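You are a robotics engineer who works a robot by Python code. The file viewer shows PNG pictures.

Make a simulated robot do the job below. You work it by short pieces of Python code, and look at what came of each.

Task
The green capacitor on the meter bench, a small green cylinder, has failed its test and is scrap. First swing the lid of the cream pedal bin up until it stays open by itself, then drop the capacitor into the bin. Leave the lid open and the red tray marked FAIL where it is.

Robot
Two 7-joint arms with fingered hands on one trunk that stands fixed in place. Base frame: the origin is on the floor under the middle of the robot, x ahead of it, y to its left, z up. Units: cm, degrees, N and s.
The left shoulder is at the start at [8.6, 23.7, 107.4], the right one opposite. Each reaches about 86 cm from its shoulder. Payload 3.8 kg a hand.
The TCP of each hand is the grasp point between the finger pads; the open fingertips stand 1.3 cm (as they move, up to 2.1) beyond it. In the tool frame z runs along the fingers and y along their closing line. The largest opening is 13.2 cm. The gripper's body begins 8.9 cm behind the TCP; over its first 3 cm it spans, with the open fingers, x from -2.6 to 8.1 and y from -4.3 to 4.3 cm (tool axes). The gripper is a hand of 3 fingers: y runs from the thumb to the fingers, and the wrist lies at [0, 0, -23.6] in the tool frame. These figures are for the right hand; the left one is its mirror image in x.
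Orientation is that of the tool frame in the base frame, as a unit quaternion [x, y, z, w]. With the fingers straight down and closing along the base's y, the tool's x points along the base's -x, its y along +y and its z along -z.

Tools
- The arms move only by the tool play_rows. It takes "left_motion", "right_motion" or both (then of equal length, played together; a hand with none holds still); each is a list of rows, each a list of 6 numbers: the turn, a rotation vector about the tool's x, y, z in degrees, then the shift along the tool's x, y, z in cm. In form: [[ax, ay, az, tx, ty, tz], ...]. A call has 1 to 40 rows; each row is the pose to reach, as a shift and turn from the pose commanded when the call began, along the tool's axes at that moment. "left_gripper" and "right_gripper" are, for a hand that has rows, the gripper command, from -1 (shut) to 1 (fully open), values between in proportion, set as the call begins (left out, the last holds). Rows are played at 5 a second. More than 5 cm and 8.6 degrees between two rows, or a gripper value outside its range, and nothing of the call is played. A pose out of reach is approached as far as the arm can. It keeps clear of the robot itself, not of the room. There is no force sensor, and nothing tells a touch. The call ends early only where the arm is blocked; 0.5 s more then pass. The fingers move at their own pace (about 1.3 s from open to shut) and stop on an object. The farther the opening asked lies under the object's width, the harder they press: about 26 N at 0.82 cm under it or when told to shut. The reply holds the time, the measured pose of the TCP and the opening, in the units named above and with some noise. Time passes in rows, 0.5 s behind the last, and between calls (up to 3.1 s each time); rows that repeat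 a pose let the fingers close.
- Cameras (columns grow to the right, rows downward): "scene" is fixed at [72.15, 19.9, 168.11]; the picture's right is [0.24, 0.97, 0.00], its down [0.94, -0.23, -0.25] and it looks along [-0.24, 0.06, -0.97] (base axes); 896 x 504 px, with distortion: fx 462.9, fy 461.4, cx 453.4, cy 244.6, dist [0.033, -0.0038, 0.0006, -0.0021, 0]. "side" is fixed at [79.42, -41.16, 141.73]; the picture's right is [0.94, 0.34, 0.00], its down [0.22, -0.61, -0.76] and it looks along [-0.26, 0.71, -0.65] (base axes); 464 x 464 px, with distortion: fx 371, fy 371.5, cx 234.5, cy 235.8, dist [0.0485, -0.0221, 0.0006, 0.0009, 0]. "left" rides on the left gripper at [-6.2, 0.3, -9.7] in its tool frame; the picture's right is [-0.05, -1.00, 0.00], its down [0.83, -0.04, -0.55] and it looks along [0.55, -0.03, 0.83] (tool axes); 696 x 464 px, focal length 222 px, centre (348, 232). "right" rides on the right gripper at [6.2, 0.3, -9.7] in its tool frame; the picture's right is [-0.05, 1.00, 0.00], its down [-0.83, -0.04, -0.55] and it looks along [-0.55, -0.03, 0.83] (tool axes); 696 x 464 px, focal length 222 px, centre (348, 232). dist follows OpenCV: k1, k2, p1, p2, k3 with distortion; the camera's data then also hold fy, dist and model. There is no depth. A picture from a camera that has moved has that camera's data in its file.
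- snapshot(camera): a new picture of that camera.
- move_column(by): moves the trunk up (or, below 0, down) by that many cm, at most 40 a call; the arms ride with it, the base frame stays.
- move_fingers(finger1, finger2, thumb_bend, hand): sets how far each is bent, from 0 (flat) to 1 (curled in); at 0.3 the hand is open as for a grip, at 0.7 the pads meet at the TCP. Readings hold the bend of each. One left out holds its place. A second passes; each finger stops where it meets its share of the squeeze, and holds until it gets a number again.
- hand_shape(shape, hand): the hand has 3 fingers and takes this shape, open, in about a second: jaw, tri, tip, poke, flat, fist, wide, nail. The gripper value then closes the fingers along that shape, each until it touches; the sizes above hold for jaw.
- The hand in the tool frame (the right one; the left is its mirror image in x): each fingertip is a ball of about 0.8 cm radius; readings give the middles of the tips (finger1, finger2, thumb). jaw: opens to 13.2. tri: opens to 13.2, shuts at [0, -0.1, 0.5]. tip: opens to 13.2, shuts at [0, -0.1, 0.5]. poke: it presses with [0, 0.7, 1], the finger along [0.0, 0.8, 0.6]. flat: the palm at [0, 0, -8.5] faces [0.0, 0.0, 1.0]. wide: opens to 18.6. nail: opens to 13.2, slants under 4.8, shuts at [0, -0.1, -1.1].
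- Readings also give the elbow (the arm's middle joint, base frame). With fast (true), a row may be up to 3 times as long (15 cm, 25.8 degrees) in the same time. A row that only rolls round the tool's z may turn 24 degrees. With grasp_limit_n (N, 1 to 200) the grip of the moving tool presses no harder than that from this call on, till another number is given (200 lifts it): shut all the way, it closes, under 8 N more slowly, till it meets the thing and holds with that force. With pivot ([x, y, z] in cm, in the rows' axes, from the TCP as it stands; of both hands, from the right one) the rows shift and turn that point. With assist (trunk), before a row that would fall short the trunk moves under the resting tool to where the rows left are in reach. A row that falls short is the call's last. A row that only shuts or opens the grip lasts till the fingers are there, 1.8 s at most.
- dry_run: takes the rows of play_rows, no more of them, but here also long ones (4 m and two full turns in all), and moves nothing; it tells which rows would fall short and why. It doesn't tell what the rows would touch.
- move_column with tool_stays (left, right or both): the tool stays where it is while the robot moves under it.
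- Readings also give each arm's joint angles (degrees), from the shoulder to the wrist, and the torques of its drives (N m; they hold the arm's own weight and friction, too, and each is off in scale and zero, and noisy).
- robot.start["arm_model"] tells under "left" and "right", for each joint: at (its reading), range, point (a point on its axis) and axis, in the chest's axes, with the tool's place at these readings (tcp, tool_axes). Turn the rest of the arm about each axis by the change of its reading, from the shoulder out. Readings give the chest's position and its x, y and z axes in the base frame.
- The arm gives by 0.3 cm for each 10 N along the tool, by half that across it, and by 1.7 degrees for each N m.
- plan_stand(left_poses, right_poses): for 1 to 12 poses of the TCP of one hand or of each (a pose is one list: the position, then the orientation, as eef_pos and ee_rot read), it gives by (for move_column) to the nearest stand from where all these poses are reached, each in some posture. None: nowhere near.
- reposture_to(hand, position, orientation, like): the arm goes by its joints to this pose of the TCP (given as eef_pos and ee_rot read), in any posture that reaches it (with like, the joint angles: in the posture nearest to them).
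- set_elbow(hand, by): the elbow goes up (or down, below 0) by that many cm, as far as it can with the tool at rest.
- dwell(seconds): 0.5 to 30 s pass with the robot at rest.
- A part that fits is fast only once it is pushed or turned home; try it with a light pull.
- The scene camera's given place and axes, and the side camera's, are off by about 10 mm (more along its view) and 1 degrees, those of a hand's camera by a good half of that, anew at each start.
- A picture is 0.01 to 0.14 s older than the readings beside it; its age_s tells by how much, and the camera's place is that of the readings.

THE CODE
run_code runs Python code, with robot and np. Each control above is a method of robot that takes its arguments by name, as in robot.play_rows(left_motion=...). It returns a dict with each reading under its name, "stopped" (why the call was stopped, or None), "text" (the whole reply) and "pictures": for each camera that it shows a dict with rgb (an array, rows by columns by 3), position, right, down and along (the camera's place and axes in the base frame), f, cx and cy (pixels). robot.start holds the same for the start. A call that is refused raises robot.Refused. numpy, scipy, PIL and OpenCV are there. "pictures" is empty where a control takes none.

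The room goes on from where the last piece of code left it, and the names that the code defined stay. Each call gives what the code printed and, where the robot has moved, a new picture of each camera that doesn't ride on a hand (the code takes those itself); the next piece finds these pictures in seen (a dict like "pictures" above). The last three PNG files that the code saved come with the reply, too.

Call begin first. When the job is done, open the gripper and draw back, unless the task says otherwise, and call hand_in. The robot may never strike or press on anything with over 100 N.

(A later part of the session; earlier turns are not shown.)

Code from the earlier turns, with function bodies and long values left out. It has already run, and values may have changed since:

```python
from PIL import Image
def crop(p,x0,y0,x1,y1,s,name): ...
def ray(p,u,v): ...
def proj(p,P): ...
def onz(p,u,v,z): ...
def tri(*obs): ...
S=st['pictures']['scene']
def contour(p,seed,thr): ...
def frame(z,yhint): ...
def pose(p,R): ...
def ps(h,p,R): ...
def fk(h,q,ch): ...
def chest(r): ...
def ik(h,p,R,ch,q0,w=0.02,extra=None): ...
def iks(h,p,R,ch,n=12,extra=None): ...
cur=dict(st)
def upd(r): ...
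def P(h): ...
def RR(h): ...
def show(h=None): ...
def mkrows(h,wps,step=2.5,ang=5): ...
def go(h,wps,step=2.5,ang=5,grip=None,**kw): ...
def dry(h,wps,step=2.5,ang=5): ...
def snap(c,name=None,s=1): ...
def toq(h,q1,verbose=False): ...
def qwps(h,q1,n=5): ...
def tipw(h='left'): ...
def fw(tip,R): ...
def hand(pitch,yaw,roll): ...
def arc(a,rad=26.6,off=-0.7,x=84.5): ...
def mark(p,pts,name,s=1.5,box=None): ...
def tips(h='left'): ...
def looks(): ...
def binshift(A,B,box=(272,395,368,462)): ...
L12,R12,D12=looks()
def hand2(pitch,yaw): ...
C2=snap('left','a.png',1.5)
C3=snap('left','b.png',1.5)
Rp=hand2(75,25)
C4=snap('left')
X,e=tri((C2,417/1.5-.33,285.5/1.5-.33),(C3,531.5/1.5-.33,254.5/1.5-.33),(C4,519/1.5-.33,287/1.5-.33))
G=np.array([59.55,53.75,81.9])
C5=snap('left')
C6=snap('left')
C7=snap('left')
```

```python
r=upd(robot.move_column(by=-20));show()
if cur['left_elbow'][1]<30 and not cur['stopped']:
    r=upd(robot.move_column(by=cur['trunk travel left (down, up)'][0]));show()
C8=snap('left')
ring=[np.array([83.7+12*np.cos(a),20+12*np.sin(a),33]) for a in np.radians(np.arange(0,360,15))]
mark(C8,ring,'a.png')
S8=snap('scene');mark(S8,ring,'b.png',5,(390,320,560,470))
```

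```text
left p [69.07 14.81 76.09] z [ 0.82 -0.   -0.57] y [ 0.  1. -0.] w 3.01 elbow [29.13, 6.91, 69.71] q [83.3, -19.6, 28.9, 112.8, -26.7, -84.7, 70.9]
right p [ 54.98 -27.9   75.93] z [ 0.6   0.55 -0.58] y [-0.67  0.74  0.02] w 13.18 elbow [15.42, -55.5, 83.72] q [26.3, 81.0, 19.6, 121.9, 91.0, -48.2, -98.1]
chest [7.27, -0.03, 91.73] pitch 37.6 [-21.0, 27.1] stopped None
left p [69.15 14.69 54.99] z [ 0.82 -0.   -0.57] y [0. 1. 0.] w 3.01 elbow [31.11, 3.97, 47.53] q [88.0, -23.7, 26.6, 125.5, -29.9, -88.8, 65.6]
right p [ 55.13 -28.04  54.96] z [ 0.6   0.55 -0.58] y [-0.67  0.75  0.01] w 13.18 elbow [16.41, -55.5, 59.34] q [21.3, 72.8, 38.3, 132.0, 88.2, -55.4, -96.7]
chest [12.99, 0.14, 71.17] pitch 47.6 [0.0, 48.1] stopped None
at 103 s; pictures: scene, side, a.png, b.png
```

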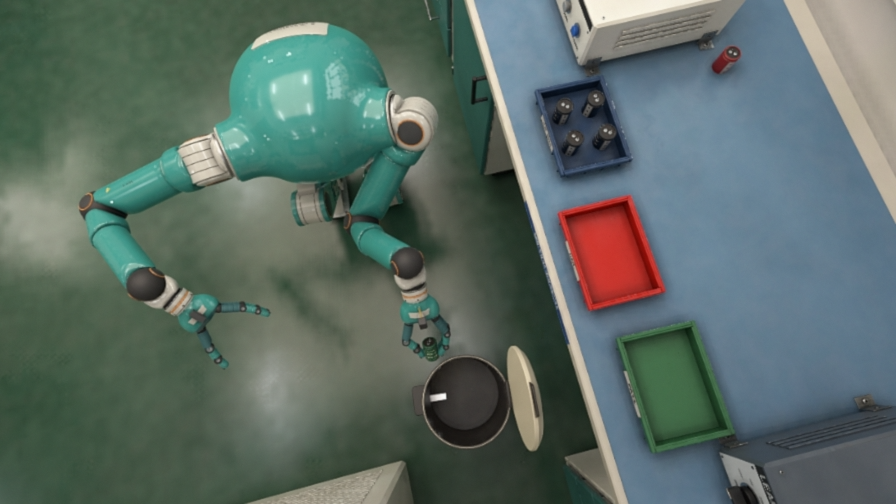

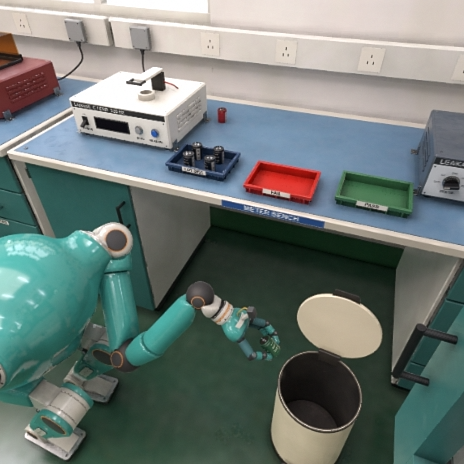

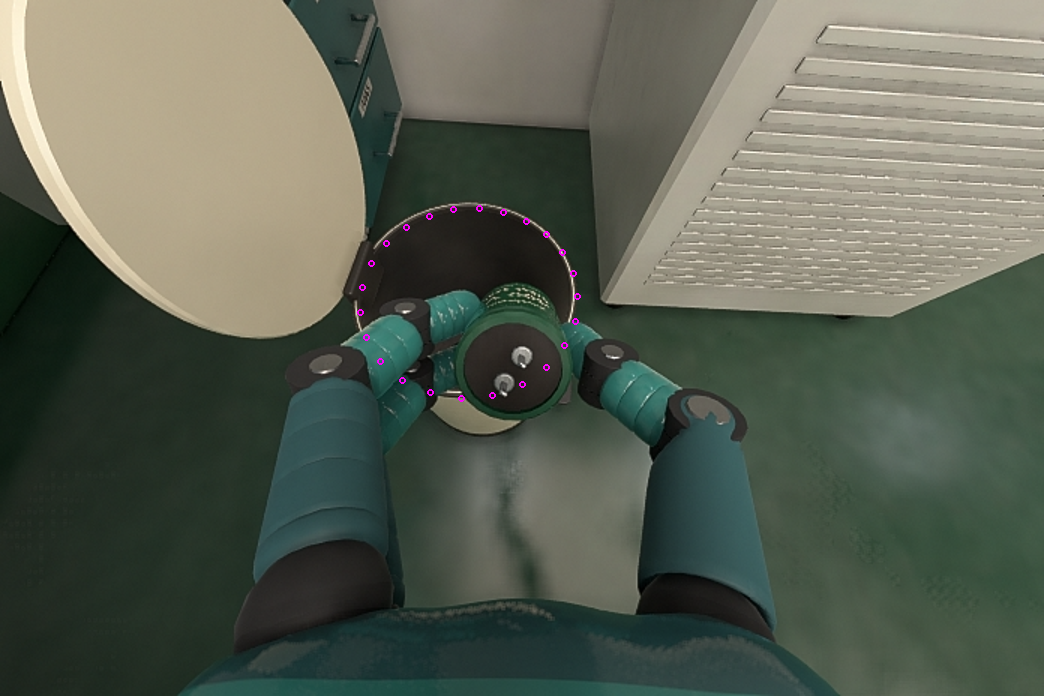

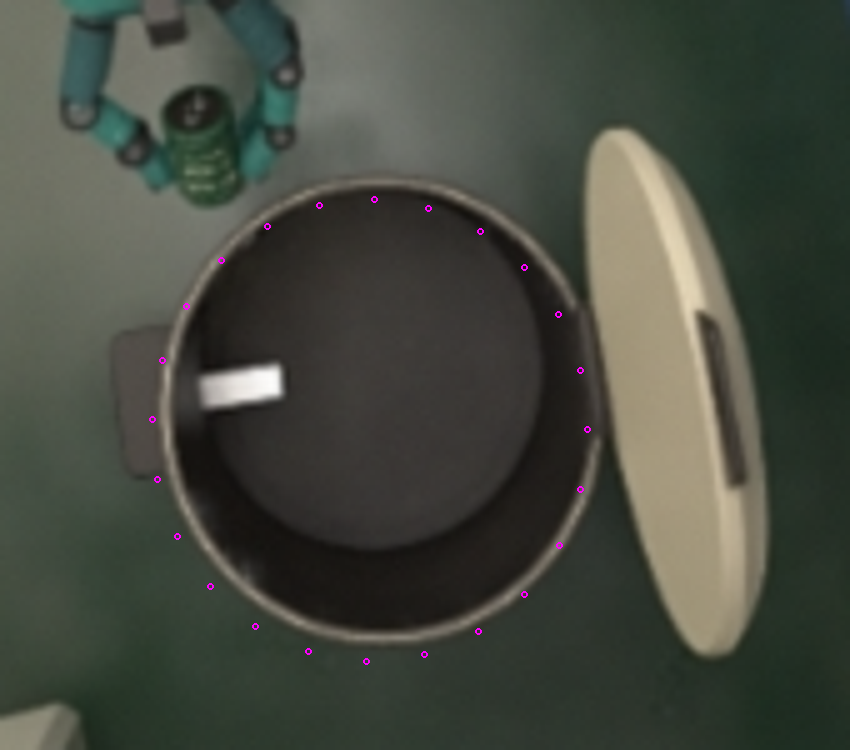

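```python
Rd=hand2(48,0)
wp=[((80,19,44),hand2(42,0)),((83.5,20.2,38),Rd),((83.5,20.2,32.5),Rd)]
dry('left',wp,step=1.5)
go('left',wp,step=1.5,ang=3)
C9=snap('left');mark(C9,ring,'a.png')
crop(snap('side'),230,270,400,464,4.5,'b.png')
```

```text
every row is in reach
left fingertips at the last pose, as now bent (base frame): [[84.6, 22.8, 33.0], [82.7, 22.8, 31.5], [83.7, 18.3, 32.2]]
left p [83.47 20.29 32.49] z [ 0.67 -0.   -0.74] y [-0.  1. -0.] w 3.01 elbow [38.16, 16.39, 46.0] q [88.9, 1.4, 33.7, 70.6, -14.2, -61.8, 79.3]
chest [13.13, -0.07, 71.0] pitch 47.6 [0.0, 48.1] stopped None
at 107 s; pictures: scene, side, a.png, b.png
```

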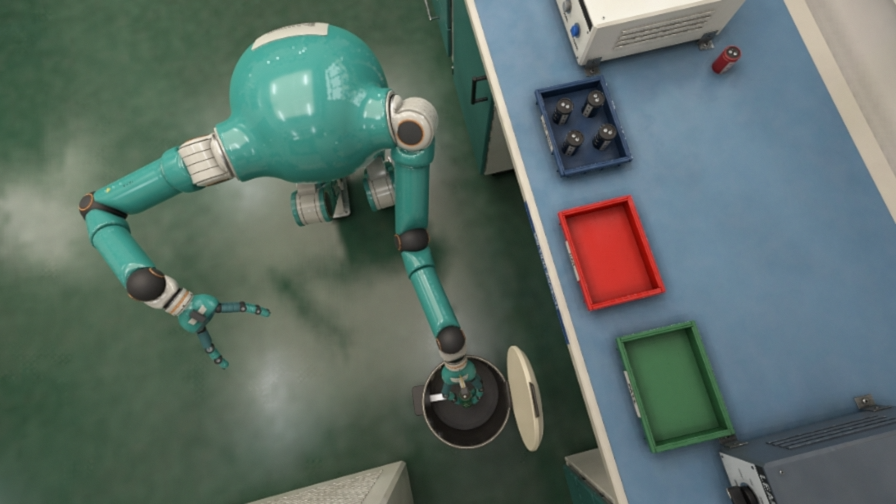

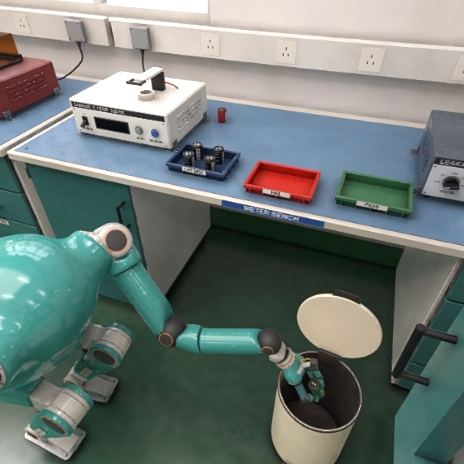

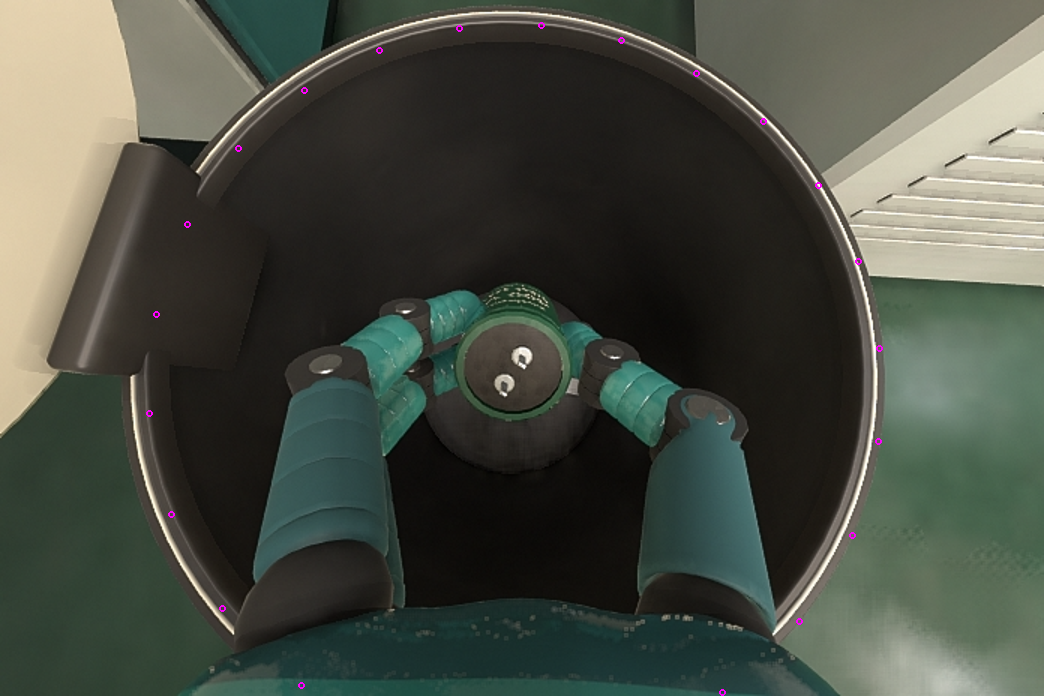

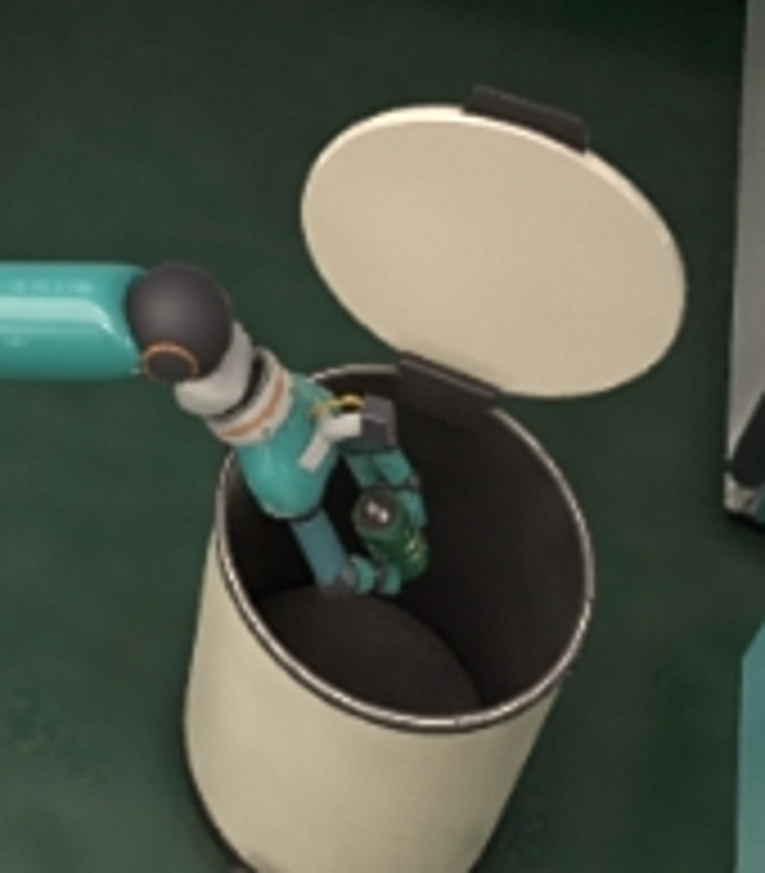

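```python
r=upd(robot.play_rows(left_motion=[[0]*6]*6,left_gripper=0.4));show('left')
upd(robot.dwell(seconds=2))
C10=snap('left','a.png',1.5)
```

```text
left p [83.36 20.24 32.58] z [ 0.67 -0.   -0.74] y [ 0.  1. -0.] w 9.31 elbow [38.16, 16.39, 46.0] q [88.9, 1.4, 33.7, 70.8, -14.2, -61.9, 79.2]
chest [13.13, -0.07, 71.0] pitch 47.6 [0.0, 48.1] stopped None
at 112 s; pictures: scene, side, a.png
```

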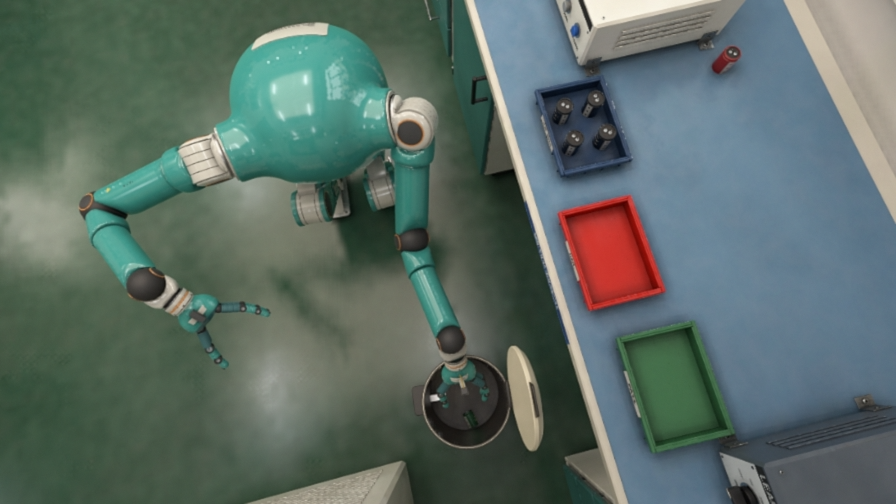

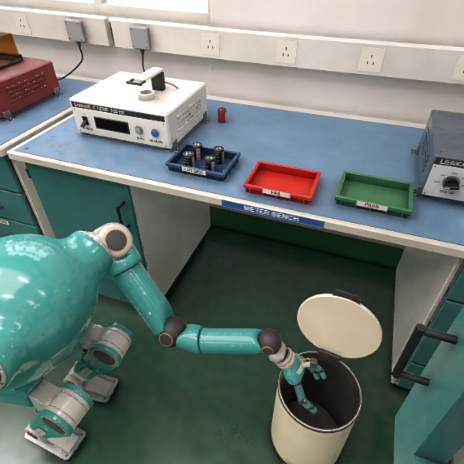

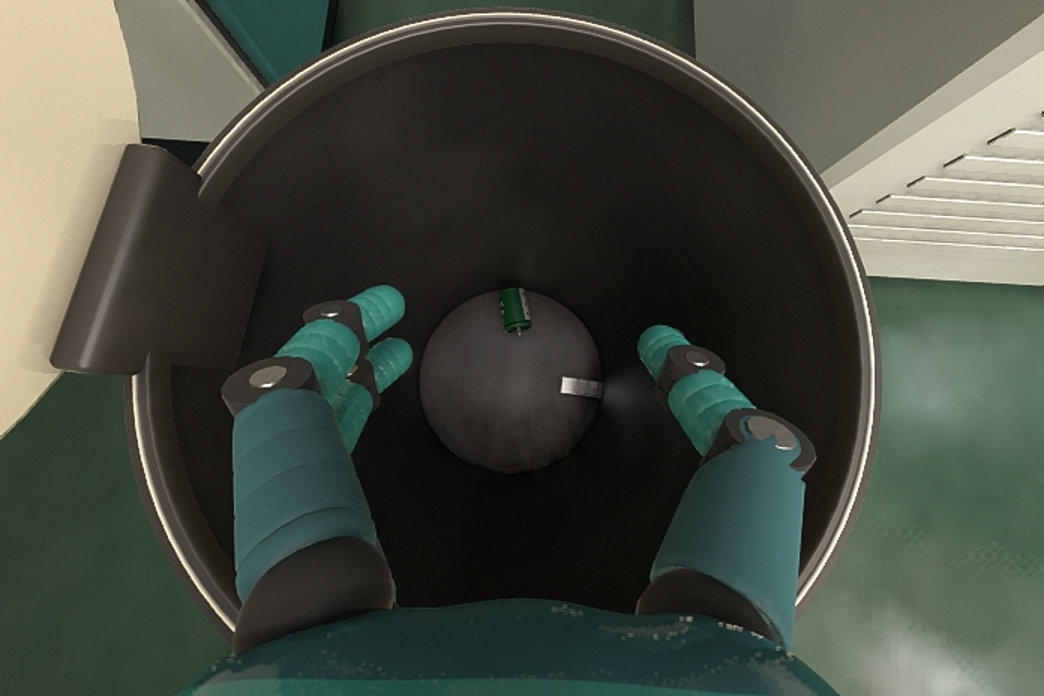

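```python
go('left',[((81,19.5,40),None),((76,16,48),hand2(40,0)),((68,12,55),hand2(30,0))],step=2,ang=4)
r=upd(robot.play_rows(left_motion=[[0]*6]*3,left_gripper=1))
r=upd(robot.move_column(by=20));show('left')
if cur['left_elbow'][1]<30 and not cur['stopped']:
    r=upd(robot.move_column(by=17));show()
upd(robot.dwell(seconds=3))
Sf=snap('scene');Df=snap('side')
crop(Sf,390,320,560,470,5,'a.png')
Image.fromarray(np.clip(np.abs(Sf['rgb'].astype(int)-S['rgb'].astype(int))*3,0,255).astype(np.uint8)).save('b.png')
print('bin shift since before the drop',binshift(D12,Df))
```

```text
left p [67.86 12.23 54.98] z [ 0.86  0.01 -0.5 ] y [-0.01  1.    0.  ] w 9.32 elbow [30.45, 11.93, 42.13] q [75.9, -8.5, 4.8, 127.3, -24.4, -90.5, 87.4]
chest [13.02, -0.0, 71.12] pitch 47.6 [0.0, 48.1] stopped None
left p [67.9  11.83 74.81] z [ 0.87  0.   -0.5 ] y [-0.  1.  0.] w 13.18 elbow [25.85, 5.27, 66.85] q [77.3, -23.4, 21.8, 115.9, -28.5, -77.6, 74.3]
chest [7.46, 0.1, 90.5] pitch 38.2 [-20.0, 28.1] stopped None
left p [68.08 11.96 91.82] z [ 0.87  0.   -0.5 ] y [-0.  1.  0.] w 13.18 elbow [24.91, 6.28, 84.76] q [71.1, -23.5, 24.1, 108.3, -27.7, -75.3, 76.0]
right p [ 55.04 -27.91  91.79] z [ 0.6   0.55 -0.58] y [-0.67  0.74  0.01] w 13.18 elbow [15.16, -54.33, 96.72] q [32.4, 74.7, 8.4, 116.8, 88.5, -54.6, -99.5]
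chest [4.32, -0.03, 106.78] pitch 27.4 [-37.0, 11.1] stopped None
bin shift since before the drop (array([0.01, 0.08], dtype=float32), 0.9981243948328941)
at 125 s; pictures: scene, side, a.png, b.png
```

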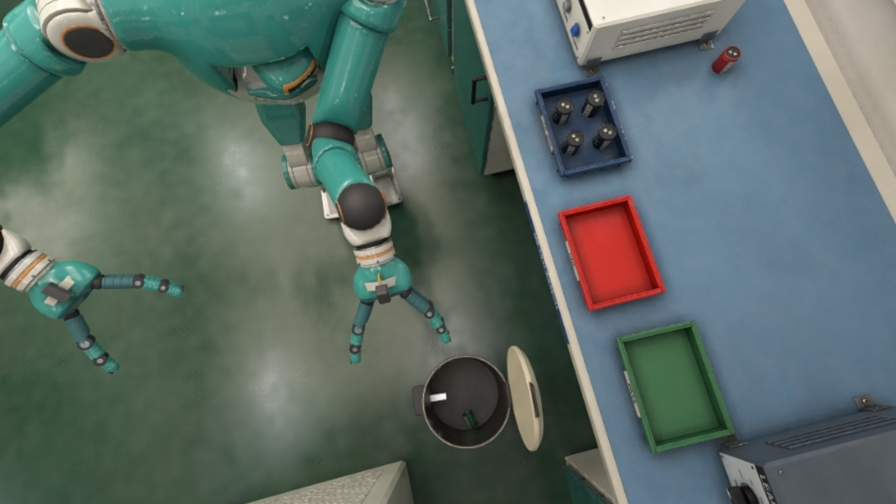

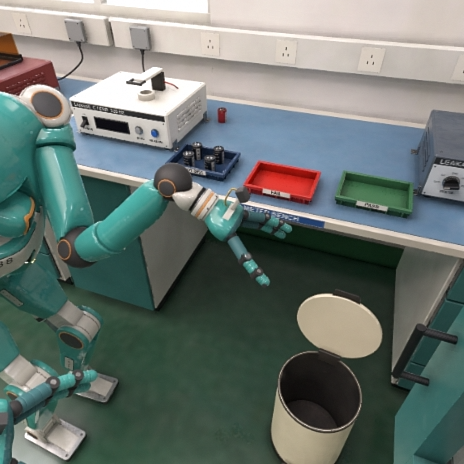

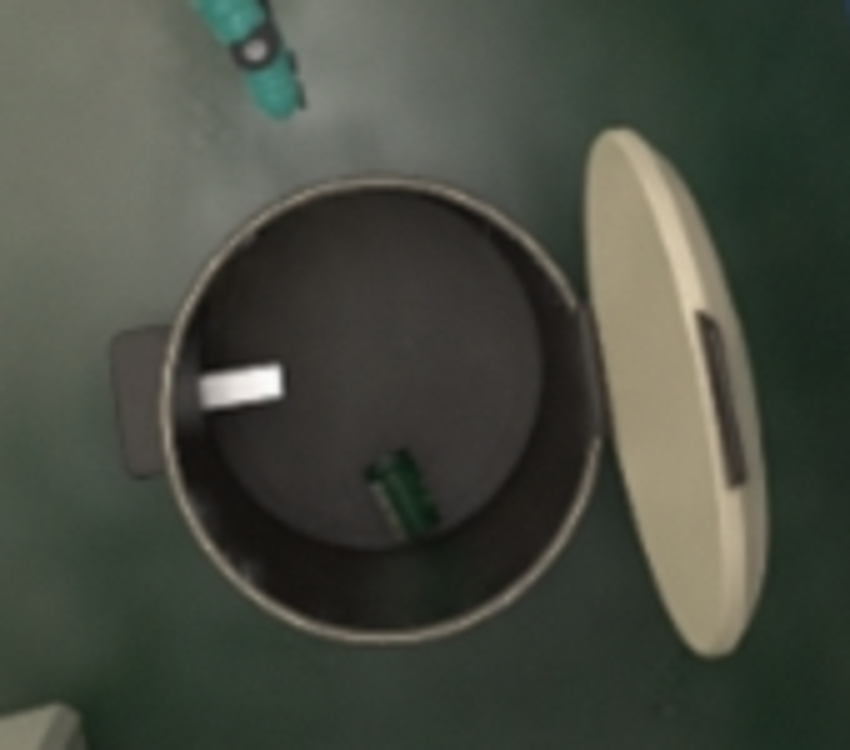

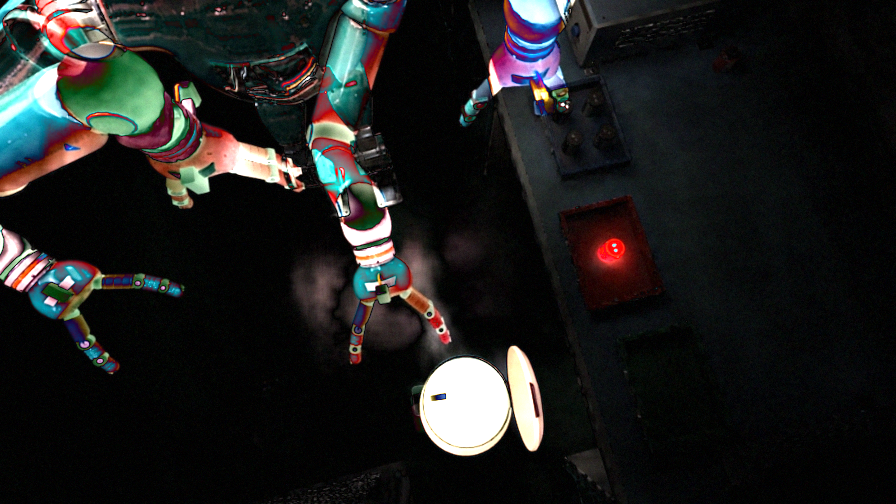

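Request:
hand_in()

```text
Handed in.
```

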